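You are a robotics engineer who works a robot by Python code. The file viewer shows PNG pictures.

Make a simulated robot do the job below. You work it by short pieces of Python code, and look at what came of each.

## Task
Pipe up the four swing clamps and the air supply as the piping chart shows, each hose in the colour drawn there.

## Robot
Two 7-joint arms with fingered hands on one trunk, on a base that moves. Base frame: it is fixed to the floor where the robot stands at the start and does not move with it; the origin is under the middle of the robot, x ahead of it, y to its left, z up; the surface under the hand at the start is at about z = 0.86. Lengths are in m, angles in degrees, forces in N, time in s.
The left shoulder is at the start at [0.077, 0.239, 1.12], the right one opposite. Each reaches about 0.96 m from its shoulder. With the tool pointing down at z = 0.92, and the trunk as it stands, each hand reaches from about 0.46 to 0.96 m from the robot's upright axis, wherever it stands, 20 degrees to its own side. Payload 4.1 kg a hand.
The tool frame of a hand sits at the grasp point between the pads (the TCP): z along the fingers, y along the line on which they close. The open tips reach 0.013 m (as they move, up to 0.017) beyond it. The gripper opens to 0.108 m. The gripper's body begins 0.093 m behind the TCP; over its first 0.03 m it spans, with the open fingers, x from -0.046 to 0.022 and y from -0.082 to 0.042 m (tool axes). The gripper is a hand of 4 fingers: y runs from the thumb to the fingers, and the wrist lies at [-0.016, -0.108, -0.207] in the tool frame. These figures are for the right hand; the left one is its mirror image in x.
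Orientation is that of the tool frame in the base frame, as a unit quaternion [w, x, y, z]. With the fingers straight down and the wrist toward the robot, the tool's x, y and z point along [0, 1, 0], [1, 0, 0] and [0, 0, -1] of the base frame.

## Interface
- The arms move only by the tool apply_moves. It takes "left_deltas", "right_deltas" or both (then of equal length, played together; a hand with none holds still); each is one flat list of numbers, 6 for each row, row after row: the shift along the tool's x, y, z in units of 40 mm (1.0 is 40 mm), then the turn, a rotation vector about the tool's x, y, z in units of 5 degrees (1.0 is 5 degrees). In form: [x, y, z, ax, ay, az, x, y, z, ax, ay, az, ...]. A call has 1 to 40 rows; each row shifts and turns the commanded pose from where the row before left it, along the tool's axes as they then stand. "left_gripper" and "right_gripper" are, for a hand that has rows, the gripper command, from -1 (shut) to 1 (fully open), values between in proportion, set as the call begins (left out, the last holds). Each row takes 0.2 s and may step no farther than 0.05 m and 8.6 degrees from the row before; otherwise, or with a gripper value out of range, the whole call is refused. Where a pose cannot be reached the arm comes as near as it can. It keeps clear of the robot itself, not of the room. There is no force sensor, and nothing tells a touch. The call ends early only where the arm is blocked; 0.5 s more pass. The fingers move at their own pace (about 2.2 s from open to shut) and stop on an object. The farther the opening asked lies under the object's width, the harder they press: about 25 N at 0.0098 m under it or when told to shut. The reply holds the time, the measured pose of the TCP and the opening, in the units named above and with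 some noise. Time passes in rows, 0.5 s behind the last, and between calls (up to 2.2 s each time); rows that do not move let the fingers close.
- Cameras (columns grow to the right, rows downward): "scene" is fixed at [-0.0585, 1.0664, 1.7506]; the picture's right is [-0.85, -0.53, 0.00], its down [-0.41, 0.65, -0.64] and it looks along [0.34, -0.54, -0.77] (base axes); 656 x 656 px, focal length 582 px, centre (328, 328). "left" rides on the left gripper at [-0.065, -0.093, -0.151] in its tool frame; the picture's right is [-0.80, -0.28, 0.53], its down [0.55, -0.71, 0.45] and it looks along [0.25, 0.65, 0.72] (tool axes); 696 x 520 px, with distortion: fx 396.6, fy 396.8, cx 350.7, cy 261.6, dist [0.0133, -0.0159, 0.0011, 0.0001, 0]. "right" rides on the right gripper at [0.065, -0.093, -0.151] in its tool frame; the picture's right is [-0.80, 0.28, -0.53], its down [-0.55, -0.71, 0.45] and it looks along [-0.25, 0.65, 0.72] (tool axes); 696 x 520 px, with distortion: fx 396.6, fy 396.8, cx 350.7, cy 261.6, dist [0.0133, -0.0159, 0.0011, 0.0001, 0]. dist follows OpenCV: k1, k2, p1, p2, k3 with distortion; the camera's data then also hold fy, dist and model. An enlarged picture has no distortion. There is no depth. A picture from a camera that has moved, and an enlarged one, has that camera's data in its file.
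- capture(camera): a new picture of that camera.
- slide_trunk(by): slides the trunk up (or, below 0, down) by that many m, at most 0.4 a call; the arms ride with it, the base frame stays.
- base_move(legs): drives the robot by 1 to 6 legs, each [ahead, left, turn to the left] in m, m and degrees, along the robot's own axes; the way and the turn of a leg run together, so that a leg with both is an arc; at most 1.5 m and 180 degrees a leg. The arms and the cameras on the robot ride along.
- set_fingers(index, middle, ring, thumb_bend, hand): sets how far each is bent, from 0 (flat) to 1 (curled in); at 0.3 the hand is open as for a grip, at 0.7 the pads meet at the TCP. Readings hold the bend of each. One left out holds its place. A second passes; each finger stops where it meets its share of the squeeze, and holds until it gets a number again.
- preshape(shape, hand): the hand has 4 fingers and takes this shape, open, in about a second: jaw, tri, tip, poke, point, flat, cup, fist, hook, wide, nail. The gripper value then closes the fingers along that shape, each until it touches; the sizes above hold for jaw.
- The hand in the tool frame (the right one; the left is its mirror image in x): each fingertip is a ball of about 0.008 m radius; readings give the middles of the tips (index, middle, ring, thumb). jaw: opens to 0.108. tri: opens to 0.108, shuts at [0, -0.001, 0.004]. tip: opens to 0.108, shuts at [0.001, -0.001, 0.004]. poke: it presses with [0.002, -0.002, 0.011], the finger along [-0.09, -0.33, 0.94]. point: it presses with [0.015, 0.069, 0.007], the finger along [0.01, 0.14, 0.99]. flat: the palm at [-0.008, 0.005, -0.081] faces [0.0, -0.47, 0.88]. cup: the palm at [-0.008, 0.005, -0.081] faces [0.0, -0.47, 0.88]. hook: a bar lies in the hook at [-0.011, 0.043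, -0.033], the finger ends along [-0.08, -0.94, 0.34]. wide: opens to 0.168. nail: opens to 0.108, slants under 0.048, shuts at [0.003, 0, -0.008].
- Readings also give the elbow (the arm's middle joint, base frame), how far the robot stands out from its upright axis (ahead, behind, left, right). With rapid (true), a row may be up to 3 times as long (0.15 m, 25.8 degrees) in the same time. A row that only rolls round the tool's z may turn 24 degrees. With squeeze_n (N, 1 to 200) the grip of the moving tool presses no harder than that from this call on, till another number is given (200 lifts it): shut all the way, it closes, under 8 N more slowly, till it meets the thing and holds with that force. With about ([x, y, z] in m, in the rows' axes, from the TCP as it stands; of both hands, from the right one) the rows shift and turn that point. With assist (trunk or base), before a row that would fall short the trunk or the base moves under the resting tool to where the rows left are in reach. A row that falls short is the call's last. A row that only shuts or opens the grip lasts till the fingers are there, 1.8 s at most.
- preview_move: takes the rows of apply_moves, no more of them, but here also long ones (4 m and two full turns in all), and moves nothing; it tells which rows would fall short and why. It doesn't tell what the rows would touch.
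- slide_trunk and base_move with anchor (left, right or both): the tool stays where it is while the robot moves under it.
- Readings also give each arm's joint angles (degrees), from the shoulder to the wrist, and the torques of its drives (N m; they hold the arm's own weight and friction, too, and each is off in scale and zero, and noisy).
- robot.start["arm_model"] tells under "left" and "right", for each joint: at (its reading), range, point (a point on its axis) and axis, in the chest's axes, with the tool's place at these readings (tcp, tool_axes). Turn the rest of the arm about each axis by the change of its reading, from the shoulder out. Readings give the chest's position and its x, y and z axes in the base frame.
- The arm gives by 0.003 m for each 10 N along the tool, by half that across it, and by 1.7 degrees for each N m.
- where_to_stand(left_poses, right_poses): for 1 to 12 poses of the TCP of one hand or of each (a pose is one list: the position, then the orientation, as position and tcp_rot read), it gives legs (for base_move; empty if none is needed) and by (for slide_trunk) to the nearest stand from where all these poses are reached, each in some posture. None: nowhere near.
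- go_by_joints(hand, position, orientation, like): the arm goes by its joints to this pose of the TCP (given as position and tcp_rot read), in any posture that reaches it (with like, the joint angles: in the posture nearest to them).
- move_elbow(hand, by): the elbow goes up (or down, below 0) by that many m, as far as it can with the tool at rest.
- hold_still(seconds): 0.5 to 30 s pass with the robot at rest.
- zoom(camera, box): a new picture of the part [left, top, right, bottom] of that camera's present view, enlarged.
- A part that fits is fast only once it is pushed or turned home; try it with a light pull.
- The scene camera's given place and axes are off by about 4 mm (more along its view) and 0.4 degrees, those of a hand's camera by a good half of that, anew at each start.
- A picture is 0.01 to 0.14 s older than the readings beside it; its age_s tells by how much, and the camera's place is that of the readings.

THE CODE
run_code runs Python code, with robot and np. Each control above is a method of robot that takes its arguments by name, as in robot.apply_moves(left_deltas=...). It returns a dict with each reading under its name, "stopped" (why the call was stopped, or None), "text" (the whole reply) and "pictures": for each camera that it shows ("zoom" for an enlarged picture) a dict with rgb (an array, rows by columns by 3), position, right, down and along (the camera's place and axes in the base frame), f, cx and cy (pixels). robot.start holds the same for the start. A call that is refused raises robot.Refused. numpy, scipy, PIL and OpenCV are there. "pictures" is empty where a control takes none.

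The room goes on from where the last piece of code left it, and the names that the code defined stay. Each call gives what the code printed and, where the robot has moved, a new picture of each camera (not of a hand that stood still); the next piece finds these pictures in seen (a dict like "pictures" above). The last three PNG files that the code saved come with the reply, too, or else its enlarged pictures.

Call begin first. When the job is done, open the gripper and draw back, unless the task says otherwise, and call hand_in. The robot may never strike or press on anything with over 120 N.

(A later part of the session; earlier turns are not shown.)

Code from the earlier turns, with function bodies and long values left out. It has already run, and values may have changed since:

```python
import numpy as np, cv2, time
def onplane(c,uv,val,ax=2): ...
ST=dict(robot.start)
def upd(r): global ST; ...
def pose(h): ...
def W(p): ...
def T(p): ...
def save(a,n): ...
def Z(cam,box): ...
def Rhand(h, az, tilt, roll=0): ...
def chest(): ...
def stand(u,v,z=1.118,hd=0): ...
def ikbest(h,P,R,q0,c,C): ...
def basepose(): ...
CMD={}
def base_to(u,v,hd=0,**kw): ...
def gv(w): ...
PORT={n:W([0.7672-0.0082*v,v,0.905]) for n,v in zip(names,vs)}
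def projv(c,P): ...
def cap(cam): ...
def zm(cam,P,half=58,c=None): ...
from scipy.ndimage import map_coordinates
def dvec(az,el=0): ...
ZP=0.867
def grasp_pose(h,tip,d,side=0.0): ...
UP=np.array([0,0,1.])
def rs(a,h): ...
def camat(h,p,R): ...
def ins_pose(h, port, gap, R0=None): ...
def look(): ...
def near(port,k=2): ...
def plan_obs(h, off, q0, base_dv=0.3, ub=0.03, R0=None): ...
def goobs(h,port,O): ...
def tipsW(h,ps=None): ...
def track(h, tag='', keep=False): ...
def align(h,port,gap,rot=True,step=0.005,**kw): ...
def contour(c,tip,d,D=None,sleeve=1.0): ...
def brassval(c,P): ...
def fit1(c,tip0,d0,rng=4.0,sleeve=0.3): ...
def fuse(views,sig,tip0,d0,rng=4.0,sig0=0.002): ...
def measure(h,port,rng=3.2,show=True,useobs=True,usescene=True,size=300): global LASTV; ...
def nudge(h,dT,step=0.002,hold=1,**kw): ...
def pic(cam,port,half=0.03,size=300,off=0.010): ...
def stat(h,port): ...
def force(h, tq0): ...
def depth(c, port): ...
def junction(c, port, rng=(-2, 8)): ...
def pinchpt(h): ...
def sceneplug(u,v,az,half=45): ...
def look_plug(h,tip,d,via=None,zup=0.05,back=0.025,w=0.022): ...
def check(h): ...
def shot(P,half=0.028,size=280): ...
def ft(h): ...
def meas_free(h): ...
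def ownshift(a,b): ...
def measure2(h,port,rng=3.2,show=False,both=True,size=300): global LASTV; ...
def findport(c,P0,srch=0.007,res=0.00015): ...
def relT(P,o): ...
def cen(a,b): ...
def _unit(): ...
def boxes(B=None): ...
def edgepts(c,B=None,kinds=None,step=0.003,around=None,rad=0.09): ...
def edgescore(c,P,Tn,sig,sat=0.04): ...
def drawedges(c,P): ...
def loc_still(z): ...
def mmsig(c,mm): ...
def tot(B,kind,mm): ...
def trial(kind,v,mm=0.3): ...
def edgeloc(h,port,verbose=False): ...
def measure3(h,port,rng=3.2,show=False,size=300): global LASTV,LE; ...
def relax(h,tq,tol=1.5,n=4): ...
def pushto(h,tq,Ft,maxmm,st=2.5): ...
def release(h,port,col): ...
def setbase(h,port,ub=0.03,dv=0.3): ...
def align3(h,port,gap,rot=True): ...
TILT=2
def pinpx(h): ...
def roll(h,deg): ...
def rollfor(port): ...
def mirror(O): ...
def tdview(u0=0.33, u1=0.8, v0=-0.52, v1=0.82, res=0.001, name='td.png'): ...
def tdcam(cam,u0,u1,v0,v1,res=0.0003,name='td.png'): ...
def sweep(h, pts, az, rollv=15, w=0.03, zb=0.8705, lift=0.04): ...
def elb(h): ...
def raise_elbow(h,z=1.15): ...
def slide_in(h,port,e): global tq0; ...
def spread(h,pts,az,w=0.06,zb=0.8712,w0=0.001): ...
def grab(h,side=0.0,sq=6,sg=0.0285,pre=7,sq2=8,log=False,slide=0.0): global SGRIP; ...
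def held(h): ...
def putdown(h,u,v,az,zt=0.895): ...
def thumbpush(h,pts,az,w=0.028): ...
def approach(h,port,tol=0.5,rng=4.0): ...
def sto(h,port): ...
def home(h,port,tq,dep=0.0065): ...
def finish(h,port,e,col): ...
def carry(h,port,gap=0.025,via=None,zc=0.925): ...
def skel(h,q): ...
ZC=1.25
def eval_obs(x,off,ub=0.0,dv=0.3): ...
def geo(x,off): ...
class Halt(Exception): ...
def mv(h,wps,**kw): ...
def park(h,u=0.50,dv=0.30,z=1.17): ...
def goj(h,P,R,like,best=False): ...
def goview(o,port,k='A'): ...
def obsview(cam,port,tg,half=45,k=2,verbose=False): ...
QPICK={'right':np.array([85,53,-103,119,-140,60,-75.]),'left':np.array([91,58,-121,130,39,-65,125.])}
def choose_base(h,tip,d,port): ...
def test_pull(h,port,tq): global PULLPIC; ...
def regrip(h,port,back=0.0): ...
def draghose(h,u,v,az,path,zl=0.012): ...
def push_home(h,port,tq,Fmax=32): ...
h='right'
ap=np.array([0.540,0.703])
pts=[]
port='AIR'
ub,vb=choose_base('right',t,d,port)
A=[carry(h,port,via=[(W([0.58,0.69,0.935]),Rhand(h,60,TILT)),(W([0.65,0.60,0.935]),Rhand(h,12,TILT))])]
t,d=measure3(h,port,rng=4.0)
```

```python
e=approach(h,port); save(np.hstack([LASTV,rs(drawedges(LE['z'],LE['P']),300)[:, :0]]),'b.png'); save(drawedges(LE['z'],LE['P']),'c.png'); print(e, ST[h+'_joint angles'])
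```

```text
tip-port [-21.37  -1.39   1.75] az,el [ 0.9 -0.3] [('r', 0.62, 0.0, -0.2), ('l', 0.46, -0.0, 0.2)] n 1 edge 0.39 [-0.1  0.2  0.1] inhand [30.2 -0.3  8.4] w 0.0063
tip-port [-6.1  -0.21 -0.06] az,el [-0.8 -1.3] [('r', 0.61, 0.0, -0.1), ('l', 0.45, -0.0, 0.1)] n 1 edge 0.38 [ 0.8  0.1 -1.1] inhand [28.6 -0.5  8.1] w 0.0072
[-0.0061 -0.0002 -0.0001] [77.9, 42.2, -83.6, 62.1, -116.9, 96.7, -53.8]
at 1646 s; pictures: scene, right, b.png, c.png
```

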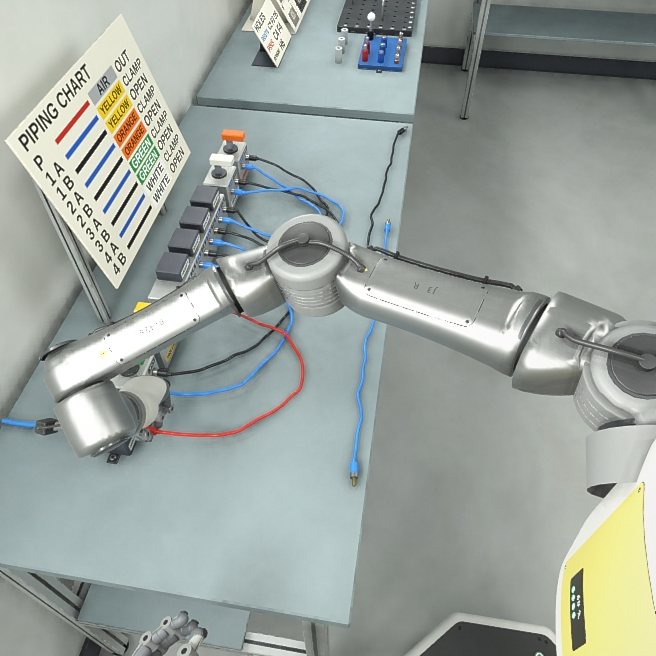

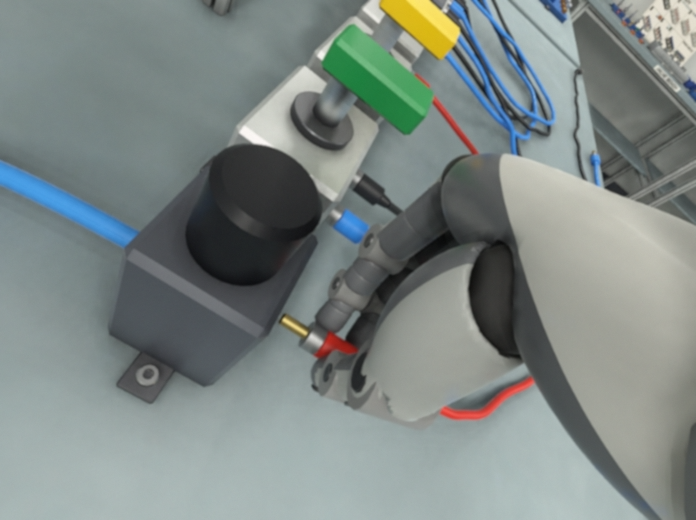

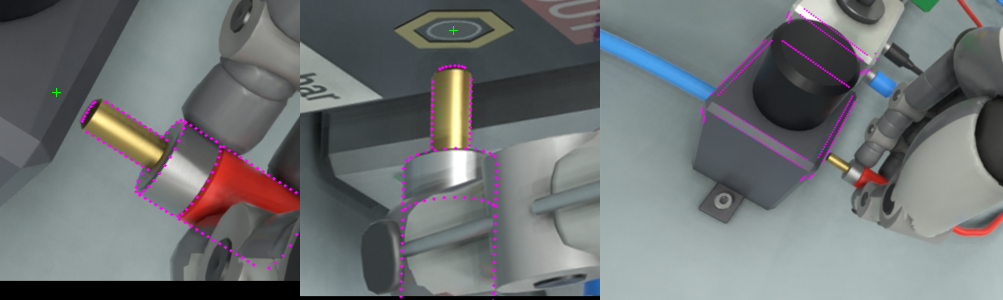

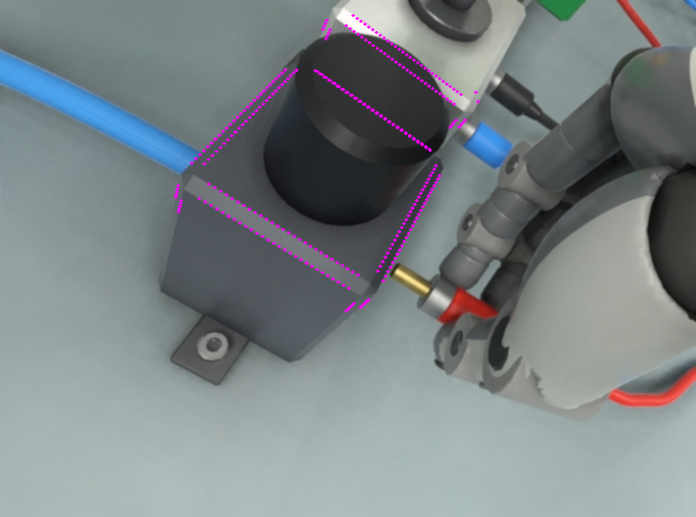

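```python
finish(h,port,e,'red')
```

```text
[(-0.5, 0.0), (0.5, 0.2), (1.5, 0.5), (2.5, 0.8), (4.0, 1.8), (5.5, 3.7), (7.0, 2.9), (8.5, 3.2), (9.7, 5.2), (10.9, 6.3)] [6.3 1.2 0.1]
relax [ 0.3  1.  -0. ]
standoff before (5.8, 0.8)
closed [ 2.3 -1.  -2.5] 0.0039 [  8.3  12.6   5.2 -11.8   7.6   2.7   1.2 -11.9   2.5]
push [(2.5, 7.7), (5.0, 11.6), (7.5, 14.5), (10.0, 13.5), (12.5, 19.6), (13.4, 21.6)]
(5.95, 0.51) [21.6 -1.7 -1.9] | (5.65, 0.6) [26.8 -0.3 -1.3] | (5.1, 0.54) [27.1  0.3 -3.5] | 
NOT HOME
at 1674 s; pictures: scene, right, a.png
```

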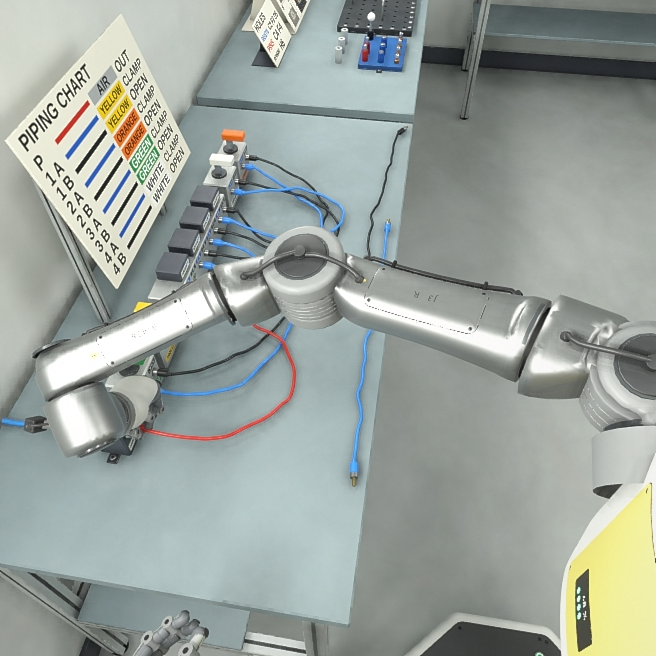

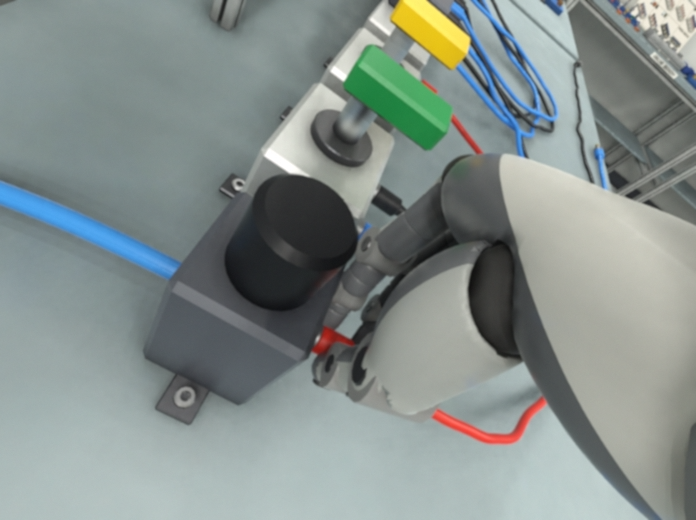

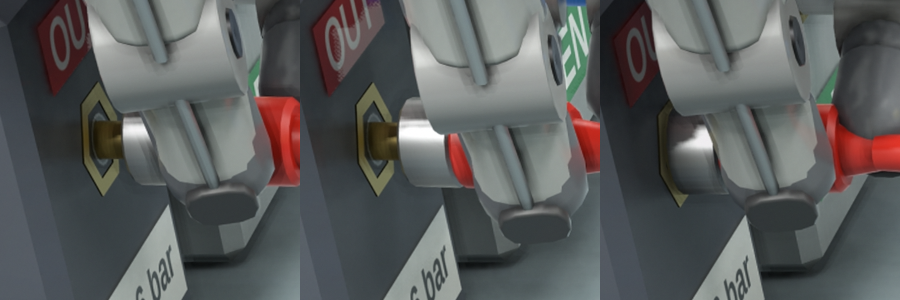

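```python
print(pushto(h,tq1,-6,24,st=4),force(h,tq1));A=[pic('left',port,half=0.026,off=0.014)];print(sto(h,port))
print('push',pushto(h,tq1,20,14,st=4));print('relax',relax(h,tq1,tol=2.5))
A+=release(h,port,'red');save(np.hstack(A),'a.png')
```

```text
[(4.0, 21.6), (8.0, 8.9), (12.0, -1.4), (13.8, -7.0)] [-7.   1.1 -3.6]
(2.0, 1.05)
push [(4.0, 4.2), (8.0, 11.4), (11.3, 23.0)]
relax [ 2.3  0.5 -0.9]
standoff (1.25, 1.3) -1 (8.6, 0.01)
at 1691 s; pictures: scene, right, a.png
```

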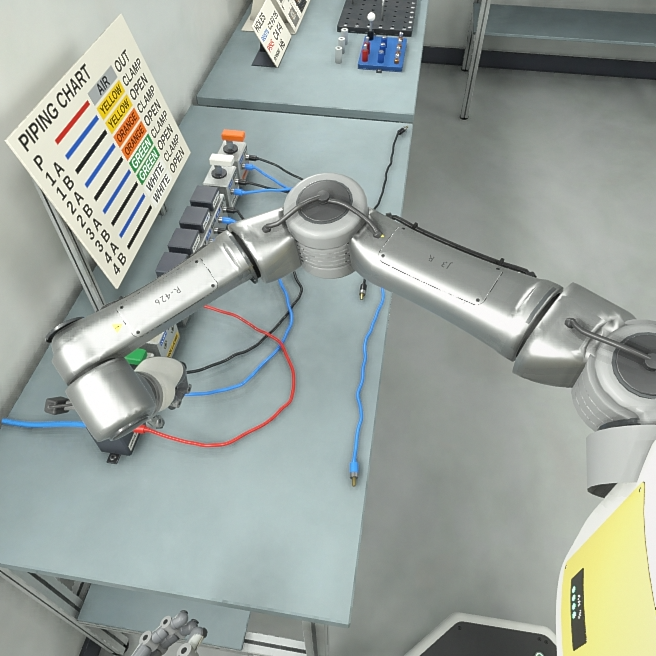

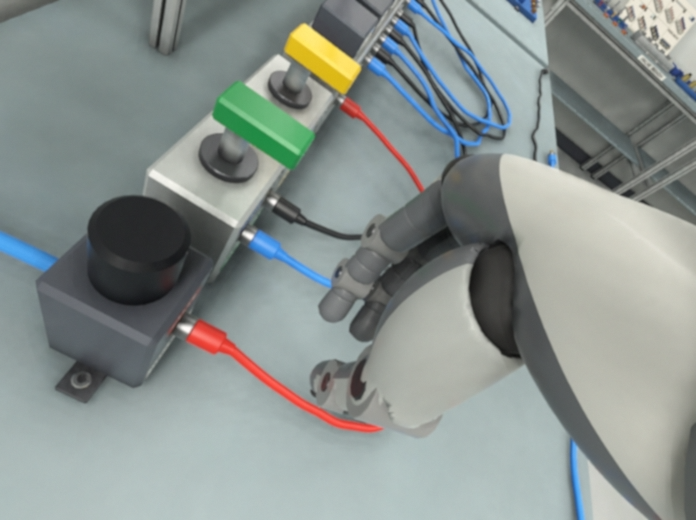

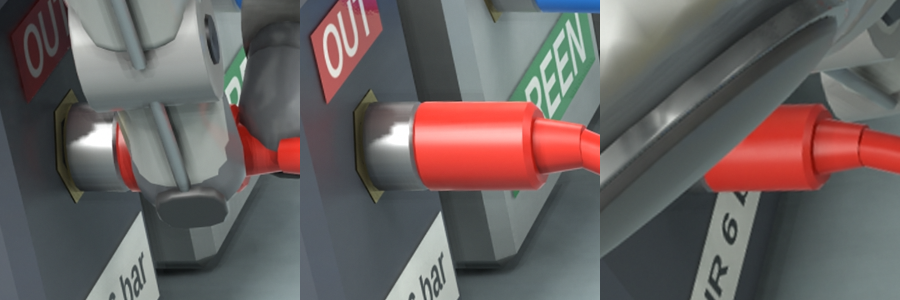

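```python
park('left',dv=0.45,z=1.2)
mv('right',[(W([0.60,0.52,1.05]),Rhand('right',50,TILT))],step=0.02,quiet=True)
base_to(-0.10,0.55)
tdview()
t,d=sceneplug(0.423,0.193,90,half=35)
p,R=grasp_pose('right',t,d)
for ub in(-0.06,-0.1,-0.15):
  for vb in(0.3,0.42,0.55):
    c,C=stand(ub,vb,ZC);q,e,m,j=ikbest('right',p+UP*0.03,R,QPICK['right'],c,C);print(ub,vb,np.round(q),round(e,2),round(m),j)
```

```text
left q [ 79. 119. -74. 135.  84. -47.  71.] elbow [0.0503 1.4582 1.4008]
base (array([-0.1044,  0.5551]), np.float64(0.1999999999999993))
scene: tip [0.4228 0.1936 0.867 ] az 89.9 0.5
-0.06 0.3 [  91.   50. -109.  128. -143.   68.  -63.] 0.01 16 4
-0.06 0.42 [  35.   71.  -47.  129. -141.   70. -112.] 0.01 15 4
-0.06 0.55 [  40.   92.  -63.  120. -133.   41. -117.] 0.0 24 4
-0.1 0.3 [  91.   50. -108.  121. -140.   62.  -69.] 0.0 23 4
-0.1 0.42 [  49.   72.  -62.  122. -139.   64. -108.] 0.0 22 4
-0.1 0.55 [  52.   89.  -74.  114. -129.   39. -119.] 0.0 30 4
-0.15 0.3 [  93.   49. -109.  111. -136.   55.  -75.] 0.0 28 5
-0.15 0.42 [  66.   70.  -81.  113. -135.   55. -105.] 0.0 29 5
-0.15 0.55 [  78.   83. -103.  105. -127.   31. -114.] 0.0 37 5
at 1700 s; pictures: scene, right, left, td.png
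```

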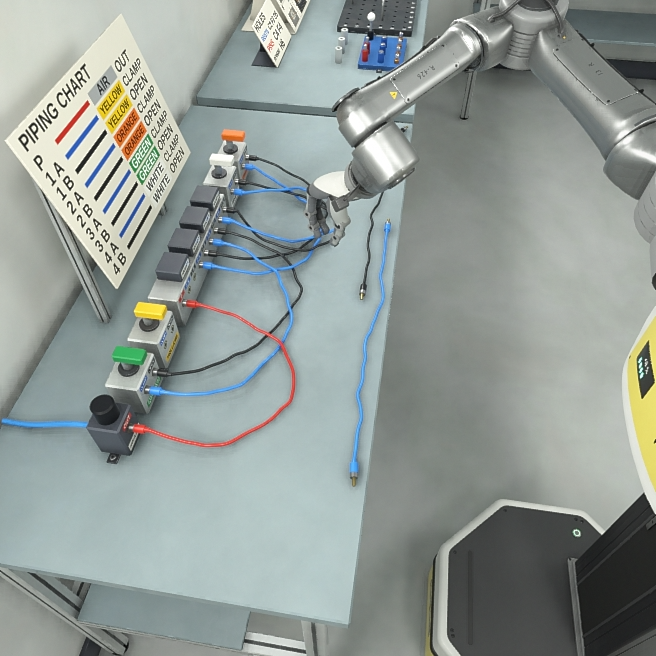

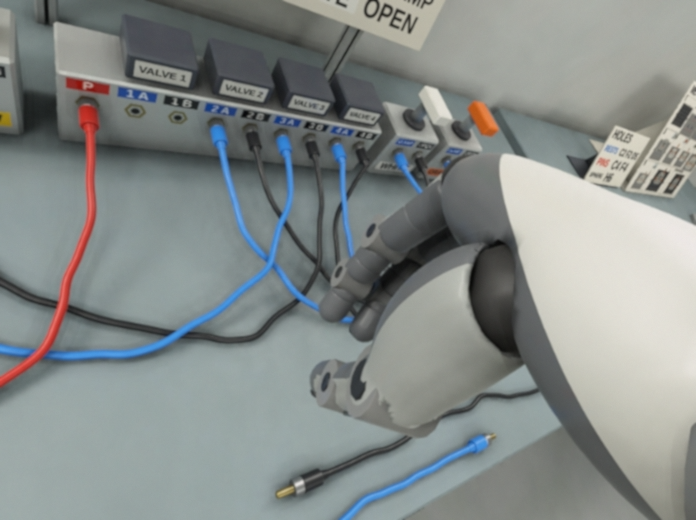

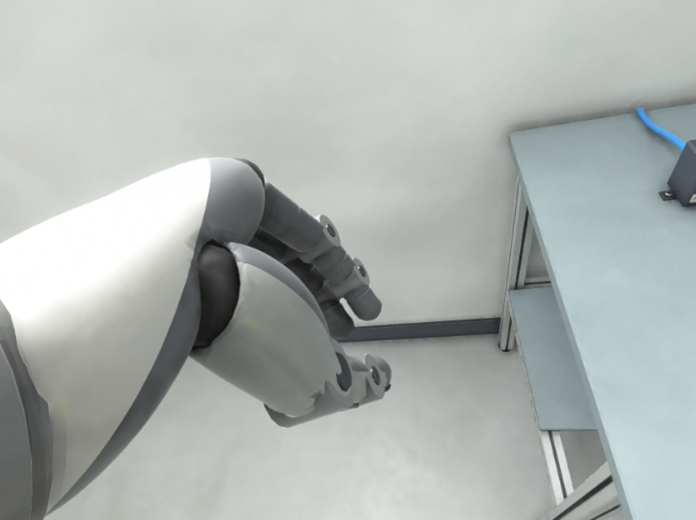

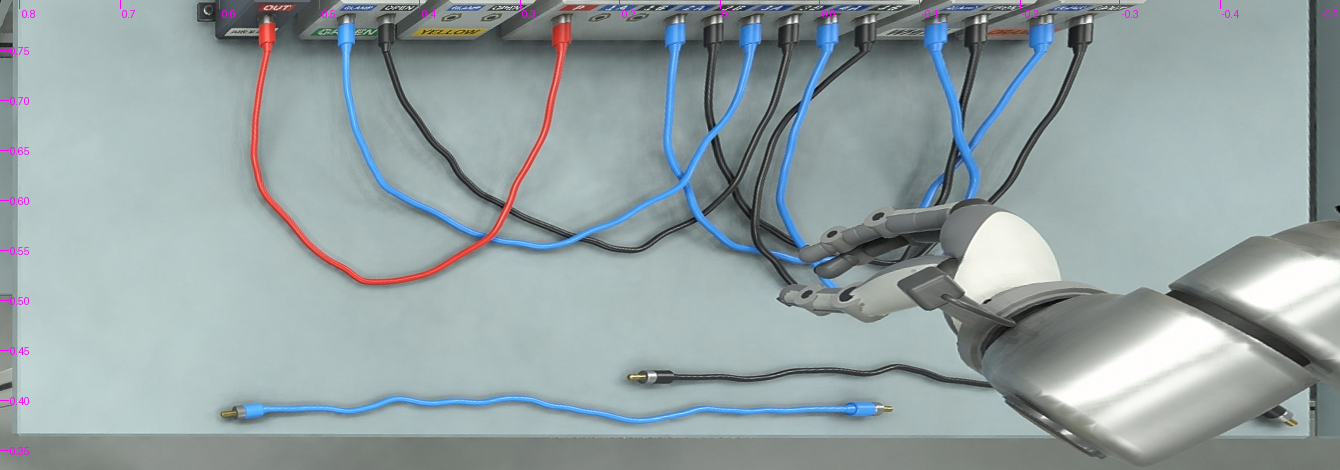

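```python
h='right';port='YO'
base_to(-0.11,0.33)
A=[look_plug(h,t,d)];print(elb(h));A.append(grab(h,sq2=9));print(held(h));save(np.hstack(A),'a.png')
```

```text
base (array([-0.1091,  0.3342]), np.float64(-3.552713678800501e-15))
own: tip [0.4222 0.1939 0.867 ] az 90.6 0.53 q [  74.   66.  -87.  124. -139.   64.  -90.]
[ 0.2493 -0.1783  1.2767]
press [-0.7 -0.3 -6.3] steps 2 tips z [0.8703 0.8696 0.8703] [297.2 328.4]
   closed w 0.007 [  9.9   9.2   4.1  -9.1  10.5   3.7  -0.3 -15.7   4.9] [295.4 331.1]
   40 w 0.0063 [  9.1   8.9   4.7  -9.1  10.5   4.6  -0.4 -14.4   3.8] [294.9 331.3]
held? score 0.57 tip [28.4 -4.5  8.6] dir [ 0.997 -0.035  0.049] w 0.0063 [  8.9  10.5 -14.4]
True
at 1716 s; pictures: scene, right, left, a.png
```

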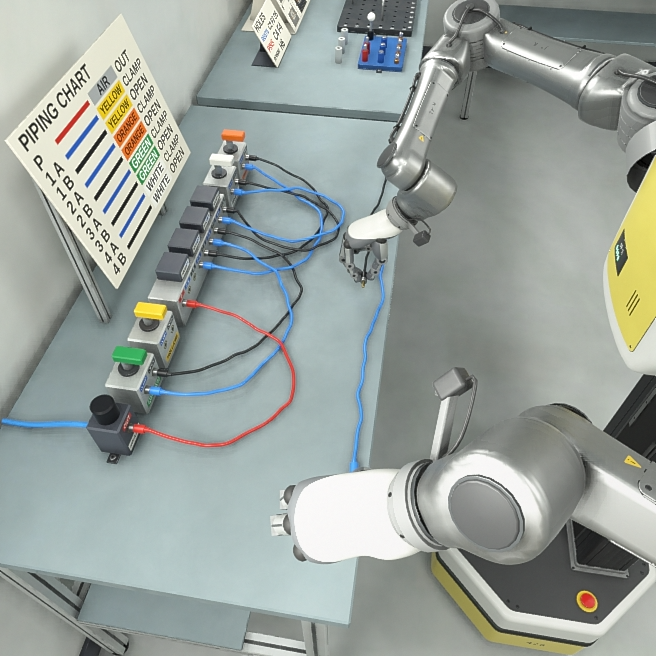

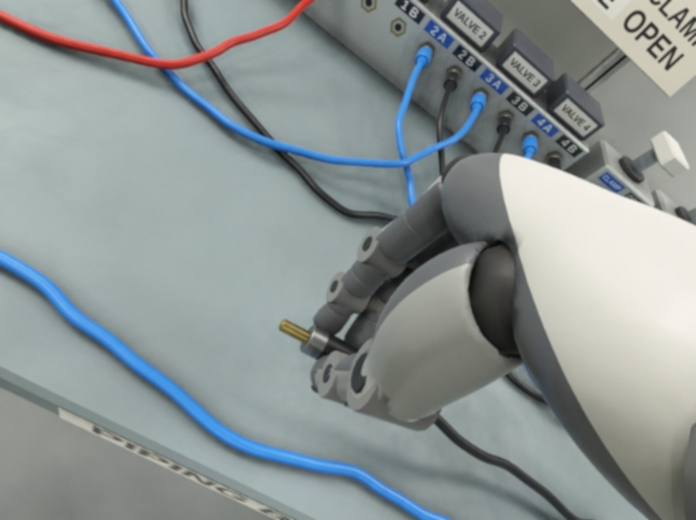

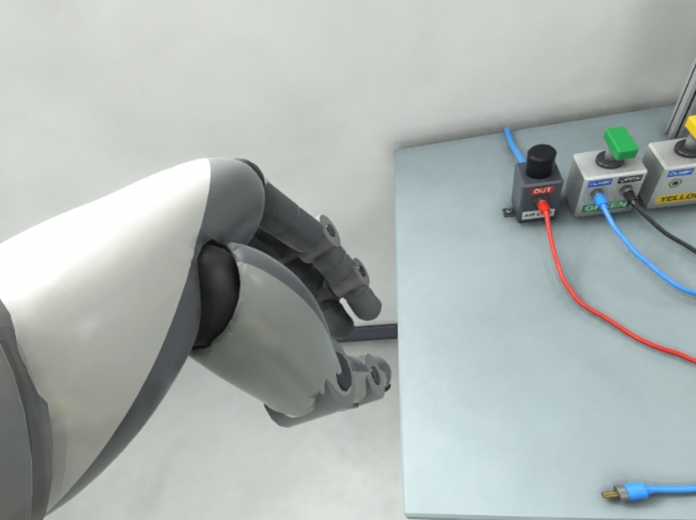

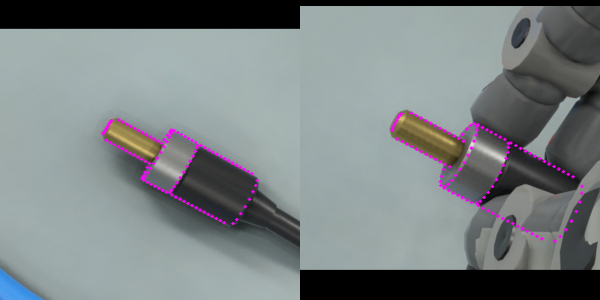

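```python
mv(h,[(np.r_[CMD[h][0][:2],0.935],CMD[h][1]),(W([0.44,0.17,0.945]),Rhand(h,70,TILT))],step=0.012,ang=4,hold=1)
base_to(-0.02,0.50);print(held(h),T(pose(h)[0]))
mv(h,[(W([0.59,0.35,0.95]),Rhand(h,35,TILT))],step=0.012,ang=4,hold=1)
base_to(0.01,0.64,anchor='right');print(held(h),T(pose(h)[0]),ST[h+'_joint angles'],elb(h))
A=[check(h)];save(np.hstack(A),'a.png')
```

```text
right at [0.4401 0.1697 0.9459] err mm [ 0.1 -0.3  0.9] deg [ 0.3  0.3 -0.1] w 0.007 q [  76.   57.  -81.  120. -133.   84.  -74.]
base (array([-0.0168,  0.4996]), np.float64(-3.552713678800501e-15))
True [0.5315 0.3369 0.9459]
right at [0.59   0.3493 0.951 ] err mm [ 0.  -0.7  1. ] deg [ 0.1 -0.1 -0.2] w 0.0068 q [  78.   43.  -78.   99. -126.  103.  -54.]
base (array([0.0071, 0.6342]), np.float64(0.3999999999999986))
False [0.5902 0.3454 0.9508] [73.1, 64.1, -78.8, 110.2, -126.7, 93.6, -60.2] [0.3745 0.132  1.2643]
held? score 0.14 tip [23.5 -4.9  7.5] dir [0.998 0.037 0.01 ] w 0.0 [ 3.7  1.9 -6.3]
at 1727 s; pictures: scene, right, left, a.png
```

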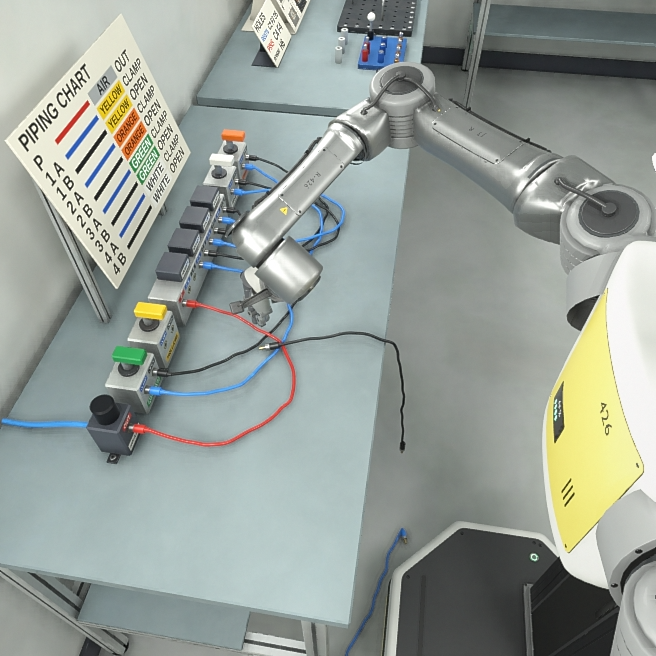

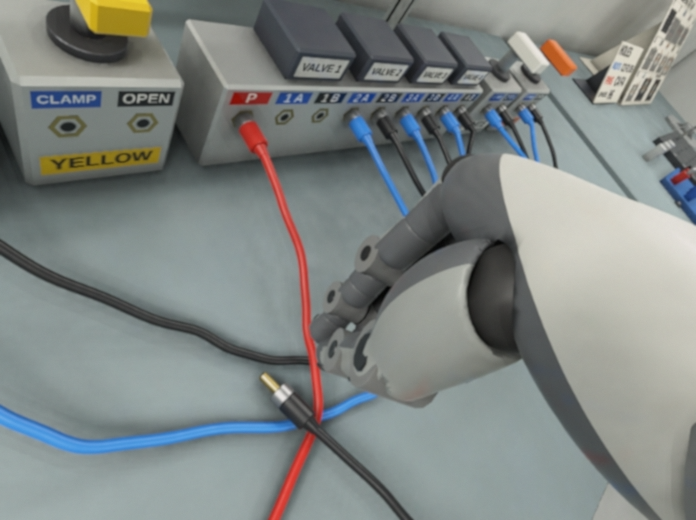

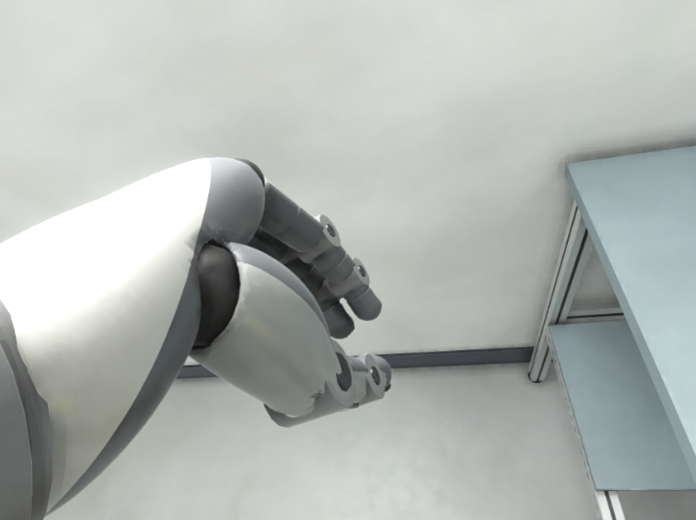

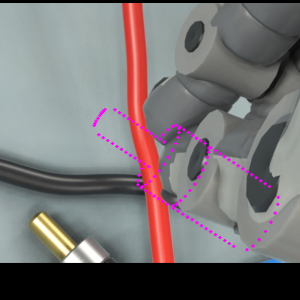

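```python
tdcam('right',0.44,0.66,0.24,0.46,res=0.0003)
z1=zm('scene',W([0.36,0.3,0.80]),130);z2=Z('scene',[300,480,480,656])
save(np.hstack([rs(z1['rgb'],600),rs(z2['rgb'],600)]),'a.png');print(ST['time'] if 'time' in ST else '',basepose(),chest()[0])
```

```text
(array([0.0071, 0.6342]), np.float64(0.3999999999999986)) [-0.2362  0.5918  1.249 ]
at 1731 s; pictures: td.png, a.png
```

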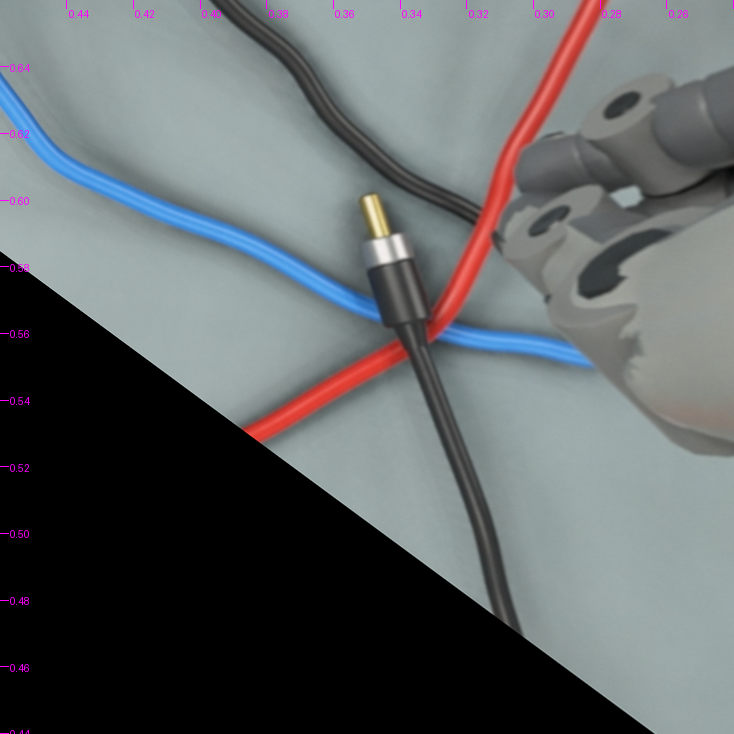

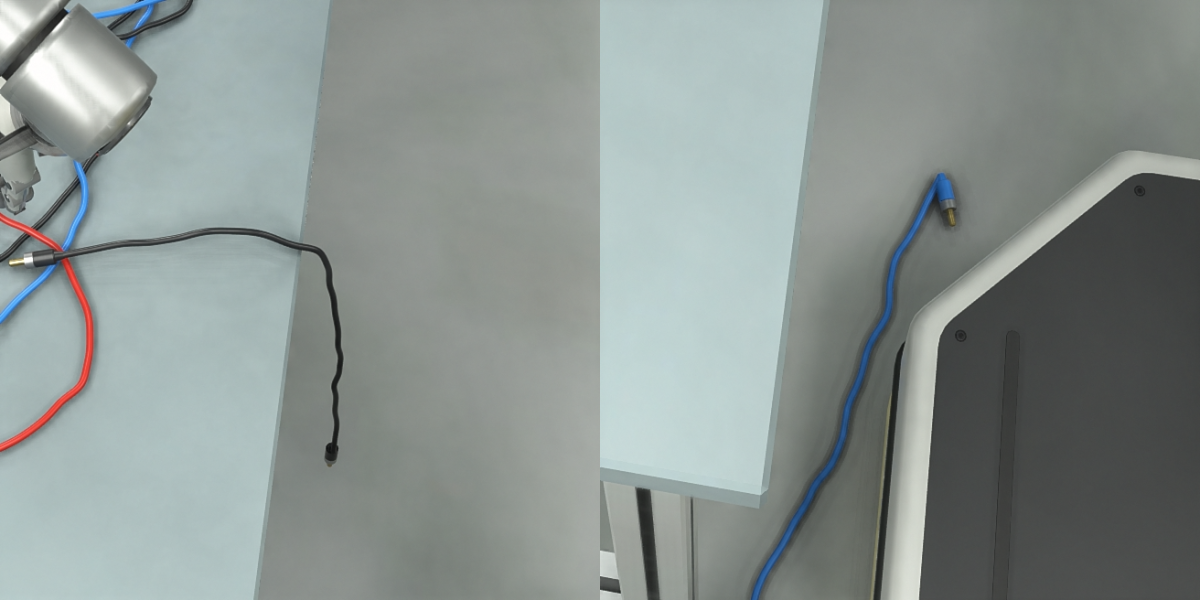

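```python
tdview(0.30,0.66,0.10,0.55,0.0006)
c=cap('scene')
for px in[(403,530),(405,543),(386,565),(375,600),(360,632),(348,652)]:
    print(px,np.round(T(onplane(c,px,0.005)),3))
print({k:v for k,v in ST.items() if k not in('pictures','text') and ('stand' in k or 'out' in k or 'trunk' in k)})
print(ST['text'])
```

```text
(403, 530) [0.243 0.324 0.005]
(405, 543) [0.234 0.362 0.005]
(386, 565) [0.284 0.434 0.005]
(375, 600) [0.306 0.534 0.005]
(360, 632) [0.337 0.622 0.005]
(348, 652) [0.363 0.675 0.005]
{'trunk travel left (down, up)': [-0.755, 0.185], 'stands out': [0.622, 0.289, 0.676, 0.579], "left joints allow a turn about the tool's z of": [160.0, -130.0], "right joints allow a turn about the tool's z of": [250.0, -90.0], 'right hand out of reach, approached as far as the arm can': 'row 22 (row 22: joint 7 at its end (1 is at the shoulder); short by 0.011 m and 1.0 degrees)', 'left hand out of reach, approached as far as the arm can': 'row 1'}
t: 1727.1
left_position: [0.0536, 1.1964, 1.1999]
left_tcp_rot: [0.159, 0.395, 0.902, -0.07]
left_grip_width: 0.019
left_shape: tri
left_bend: [0.64, 0.63, 0.95, 0.63]
left_fingertips: [[-0.0096, 0.0169, 0.0045], [0.009, 0.0171, 0.0041], [0.0272, -0.0084, -0.0598], [0.0004, -0.0169, 0.0028]]
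left_joint angles: [79.5, 119.0, -74.4, 134.9, 84.6, -47.6, 70.4]
left_joint torques: [6.89, 4.74, 8.06, -4.79, -1.36, 0.27, 0.0]
left_elbow: [-0.4291, 1.1549, 1.3936]
right_position: [0.4093, 0.5479, 0.9508]
right_tcp_rot: [-0.009, 0.876, 0.483, 0.016]
right_grip_width: 0.0
right_shape: tri
right_bend: [0.7, 0.71, 0.96, 0.7]
right_fingertips: [[0.0089, 0.0037, 0.0038], [-0.0093, 0.0019, 0.0038], [-0.0271, -0.0073, -0.0619], [0.0024, -0.0063, 0.0027]]
right_joint angles: [73.1, 64.1, -78.8, 110.2, -126.7, 93.6, -60.2]
right_joint torques: [19.16, 7.77, 8.56, 0.78, 0.07, 0.43, 0.34]
right_elbow: [0.2936, 0.2673, 1.2643]
trunk travel left (down, up): [-0.755, 0.185]
robot x, y, heading: [-0.2402, 0.587, 23.3]
stands out: [0.622, 0.289, 0.676, 0.579]
chest position: [-0.2362, 0.5918, 1.249]
chest axes: [[0.9206, 0.3906, -0.0031], [-0.3906, 0.9206, -0.0006], [0.0026, 0.0018, 1.0]]
at 1734 s; pictures: td.png
```

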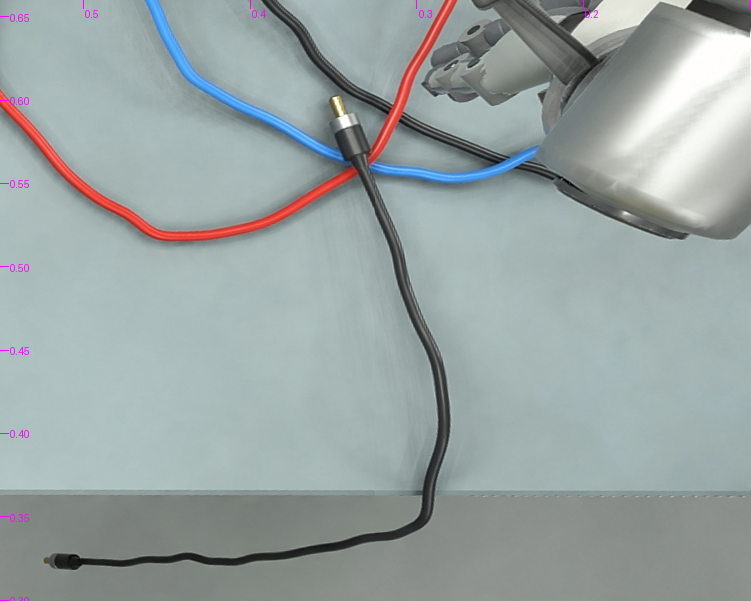

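```python
mv('right',[(W([0.60,0.30,1.02]),Rhand('right',60,TILT))],step=0.02,grip=gv(0.03),quiet=True,squeeze_n=200)
base_to(-0.15,0.634);base_to(-0.15,0.47)
mv('right',[(W([0.40,0.08,1.02]),Rhand('right',90,0,12))],step=0.02,quiet=True)
c,C=chest()
for az in(-165,-150):
    R=Rhand('left',az,TILT);P=W([0.51,0.315,0.87]);print(az,ikbest('left',P,R,QPICK['left'],c,C))
R=Rhand('right',90,0,12)
for P in([0.37,0.33,0.87],[0.42,0.0,0.87],[0.44,-0.2,0.87]): print(ikbest('right',W(P),R,np.array(ST['right_joint angles']),c,C))
tdview(0.30,0.66,0.10,0.55,0.0006)
```

```text
base (array([-0.1523,  0.6349]), np.float64(0.3999999999999986))
base (array([-0.1484,  0.4708]), np.float64(-3.552713678800501e-15))
-165 (array([ 85.6328,  16.2687, -98.4438,  72.7655, 100.3485, -27.3752,  -6.9287]), np.float64(0.0004140237053771971), np.float64(39.26872660402602), 2)
-150 (array([  85.5805,   18.0205, -103.8286,   79.529 ,   69.0636,  -24.2083,   36.5086]), np.float64(3.742632280312914e-05), np.float64(41.02054549185877), 2)
(array([  84.6888,   51.3736, -102.4314,  111.8565, -125.3245,   58.6723,  -87.1097]), np.float64(0.0003079450830274579), np.float64(32.14351839534545), 4)
(array([  70.102 ,   83.7151, -102.5245,   87.929 ,  -90.1417,   29.6602, -157.2963]), np.float64(0.012968747816183302), np.float64(14.703708052607965), 7)
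(array([  49.431 ,   85.7512,  -79.2584,   68.556 ,  -89.8435,   31.9884, -172.    ]), np.float64(5.326130180501242), np.float64(3.795435077336151e-10), 7)
at 1742 s; pictures: scene, right, left, td.png
```

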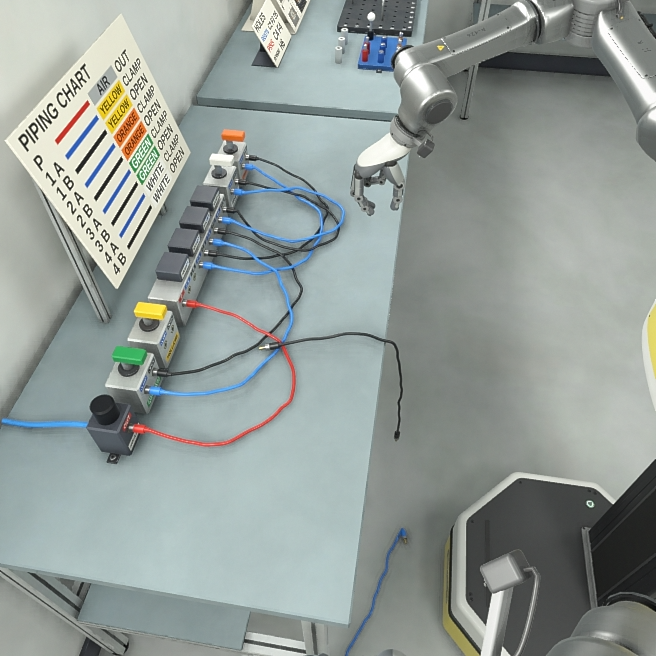

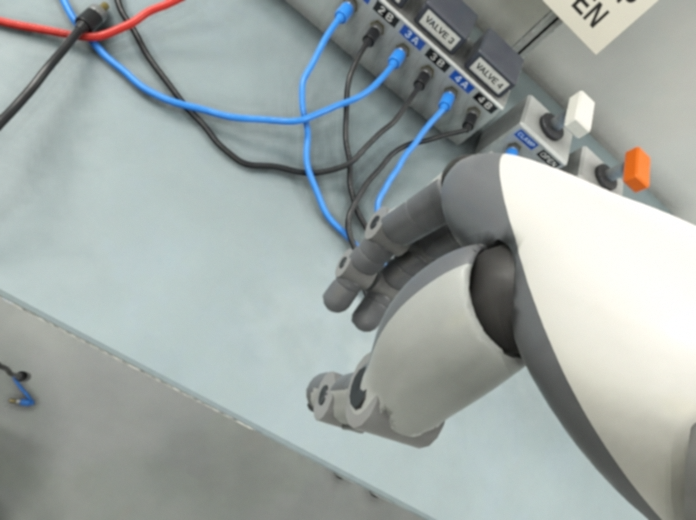

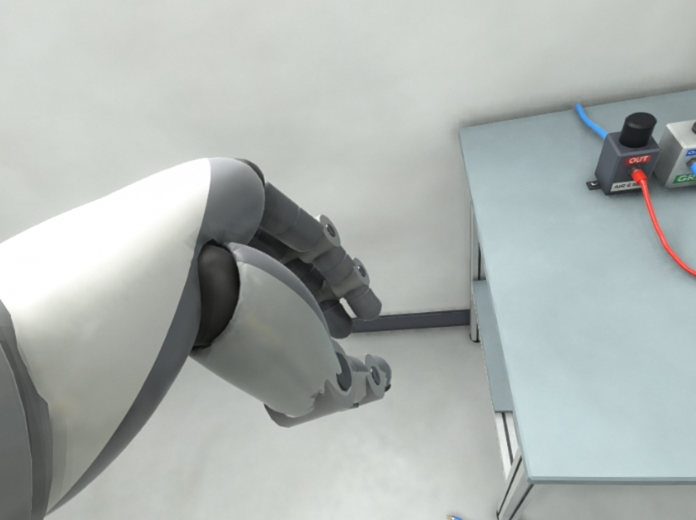

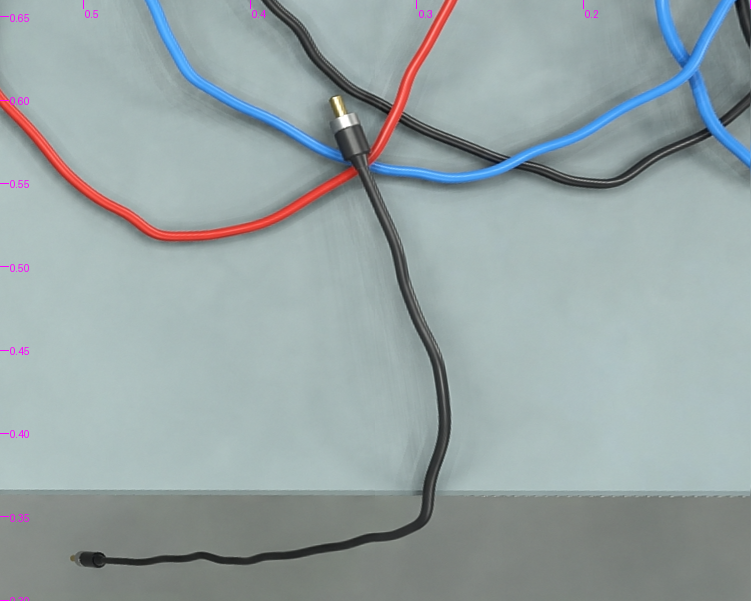

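```python
goj('left',W([0.53,0.36,1.0]),Rhand('left',-160,TILT),np.array([85.6,20,-100,80,85,-27,10.]))
mv('left',[(W([0.545,0.335,0.95]),Rhand('left',-160,TILT))],grip=gv(0.028),hold=2,quiet=True,squeeze_n=200)
def hosepts(cam,us,z,v0=0.24,v1=0.36):
    c=zm(cam,W([np.mean(us),0.3,0.87]),150 if cam!='scene' else 70);out=[]
    for u in us:
        vs=np.arange(v0,v1,0.0003);uv=projv(c,np.array([W([u,v,z]) for v in vs]));g=cv2.GaussianBlur(c['rgb'].astype('f4').max(2),(0,0),2)
        I=map_coordinates(g,[uv[:,1],uv[:,0]],order=1,cval=255);I=np.convolve(I,np.ones(15)/15,'same');I[:8]=I[-8:]=255;out.append(round(vs[np.argmin(I)],4))
    return out,c
us=[0.40,0.43,0.46,0.48,0.50]
for z in(0.863,0.875,0.887):
    a,ca=hosepts('left',us,z);b,cb=hosepts('scene',us,z);print(z,a,b)
save(np.hstack([rs(ca['rgb'],450),rs(cb['rgb'],450)]),'a.png')
```

```text
left q [ 91.  29. -88.  86.  94. -39.   5.] elbow [0.3247 0.7493 1.2875]
0.863 [np.float64(0.2889), np.float64(0.2937), np.float64(0.3051), np.float64(0.3114), np.float64(0.3159)] [np.float64(0.2646), np.float64(0.3207), np.float64(0.3225), np.float64(0.3492), np.float64(0.309)]
0.875 [np.float64(0.2943), np.float64(0.2991), np.float64(0.3099), np.float64(0.3165), np.float64(0.321)] [np.float64(0.2742), np.float64(0.3303), np.float64(0.333), np.float64(0.3573), np.float64(0.3186)]
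0.887 [np.float64(0.3), np.float64(0.3045), np.float64(0.315), np.float64(0.3213), np.float64(0.3258)] [np.float64(0.2841), np.float64(0.2442), np.float64(0.3432), np.float64(0.3393), np.float64(0.3285)]
at 1747 s; pictures: scene, left, a.png
```

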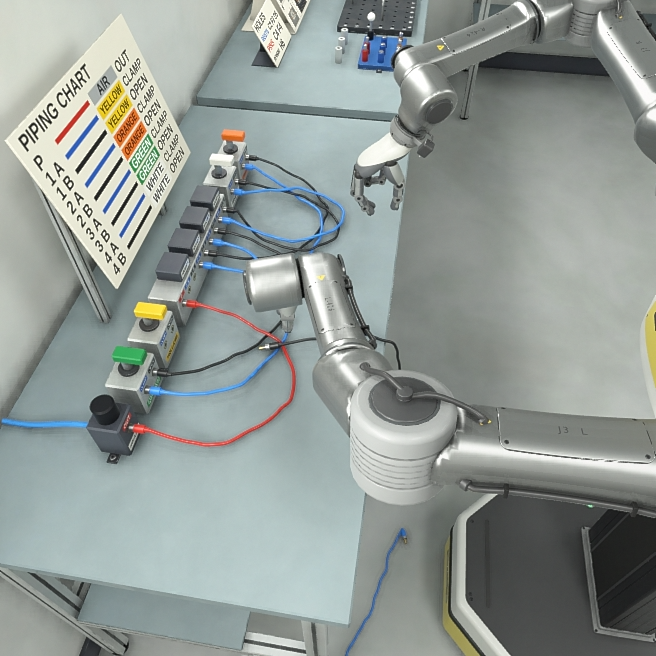

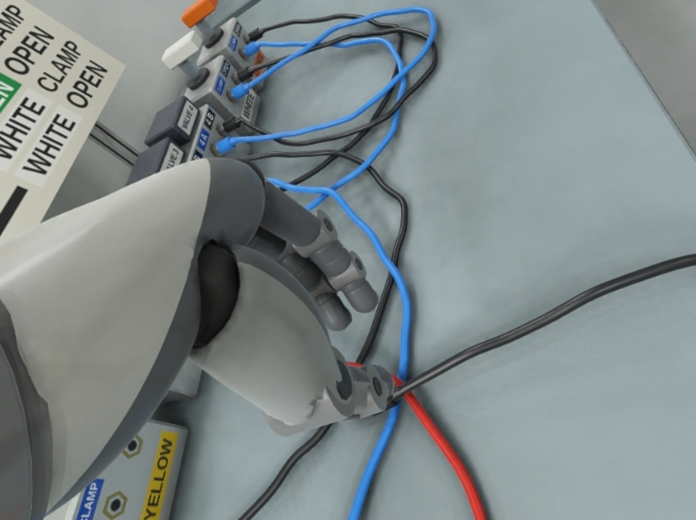

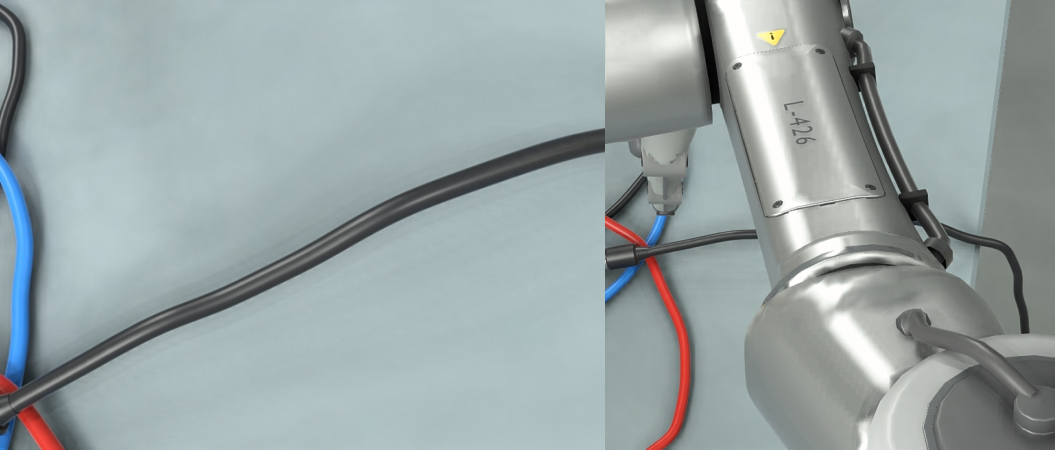

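```python
h='left';R=Rhand(h,-164,0);P=W([0.498,0.323,0.876])-R@pinchpt(h)
mv(h,[(P+UP*0.05,R),(P+UP*0.025,R)],step=0.01,hold=1,quiet=True);mv(h,[(P,R)],step=0.005,hold=2,frm='meas',quiet=True)
A=[rs(zm(h,pose(h)[0],120)['rgb'],350)]
upd(robot.apply_moves(**{h+'_deltas':[0]*6*6,h+'_gripper':-1,'squeeze_n':12}));print('closed',ST[h+'_grip_width'],ft(h))
A.append(rs(zm(h,pose(h)[0],120)['rgb'],350));A.append(rs(zm('right',pose(h)[0],120)['rgb'],350))
save(np.hstack(A),'a.png')
```

```text
closed 0.0 [-9.   1.3  3.9  8.8  0.6  3.9 -1.4 -9.9  4.5]
at 1754 s; pictures: scene, left, a.png
```

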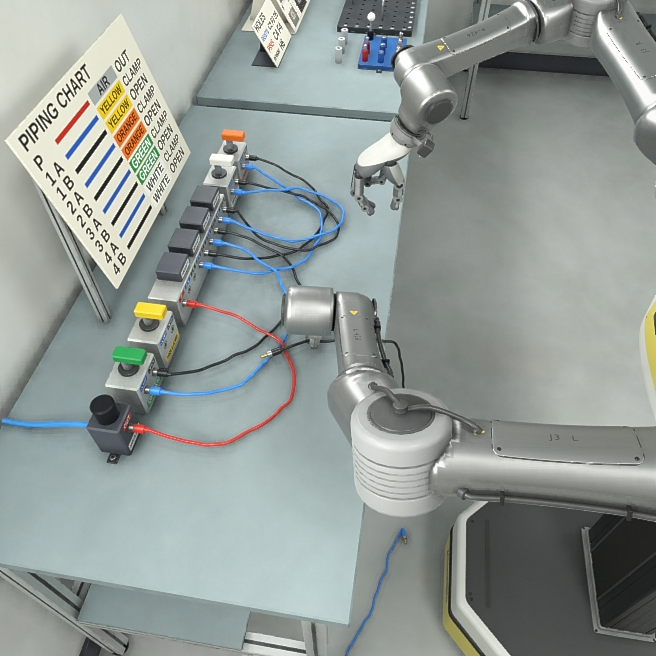

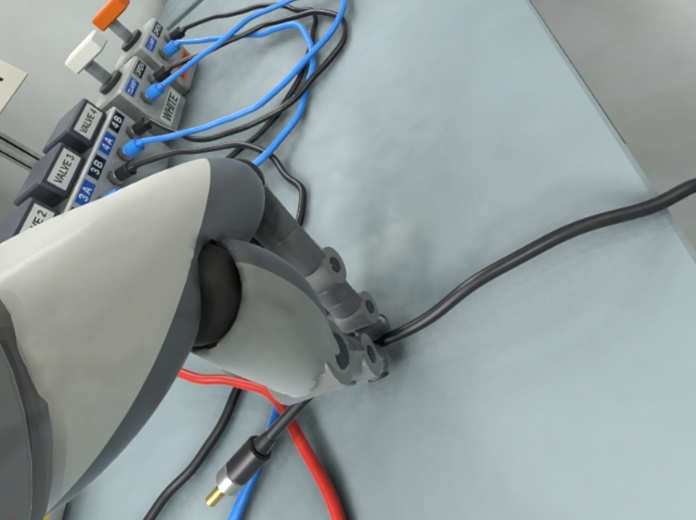

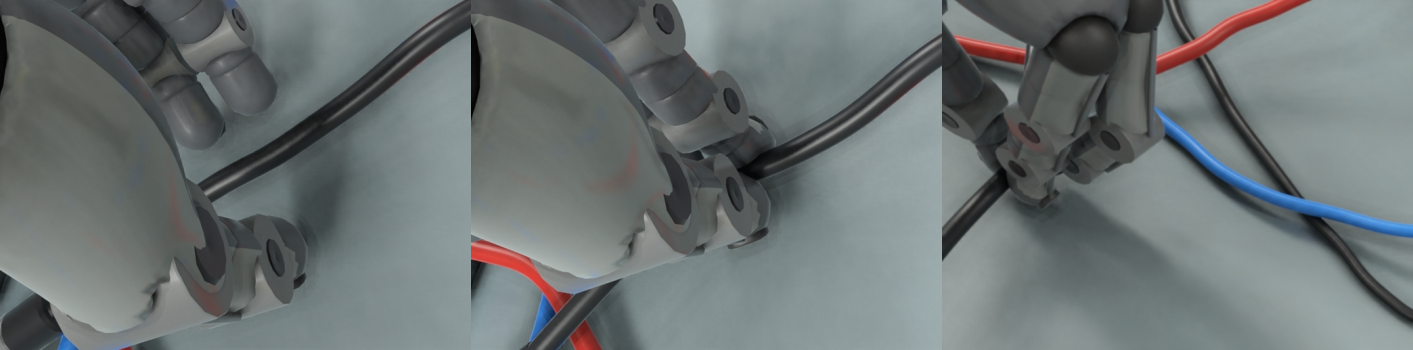

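```python
p0,R0=CMD[h]
mv(h,[(p0+UP*0.03,R0)],step=0.004,hold=1,quiet=True);print(ft(h))
A=[rs(cap(h)['rgb'],400)]
mv(h,[(W([0.595,0.340,0.905]),Rhand(h,-182,0))],step=0.005,ang=2,hold=2,quiet=True);print(ft(h),ST[h+'_joint angles'])
A.append(rs(zm('scene',W([0.64,0.35,0.87]),70)['rgb'],400));save(np.hstack(A),'a.png')
```

```text
[-9.   1.3  3.9  7.7 -0.6  4.3 -1.4 -9.9  4.5]
[ -8.    1.5   4.2   7.7  -0.6   4.3  -0.6 -10.8   4.4] [82.3, -1.1, -60.3, 22.3, 103.7, -64.1, -63.8]
at 1764 s; pictures: scene, left, a.png
```

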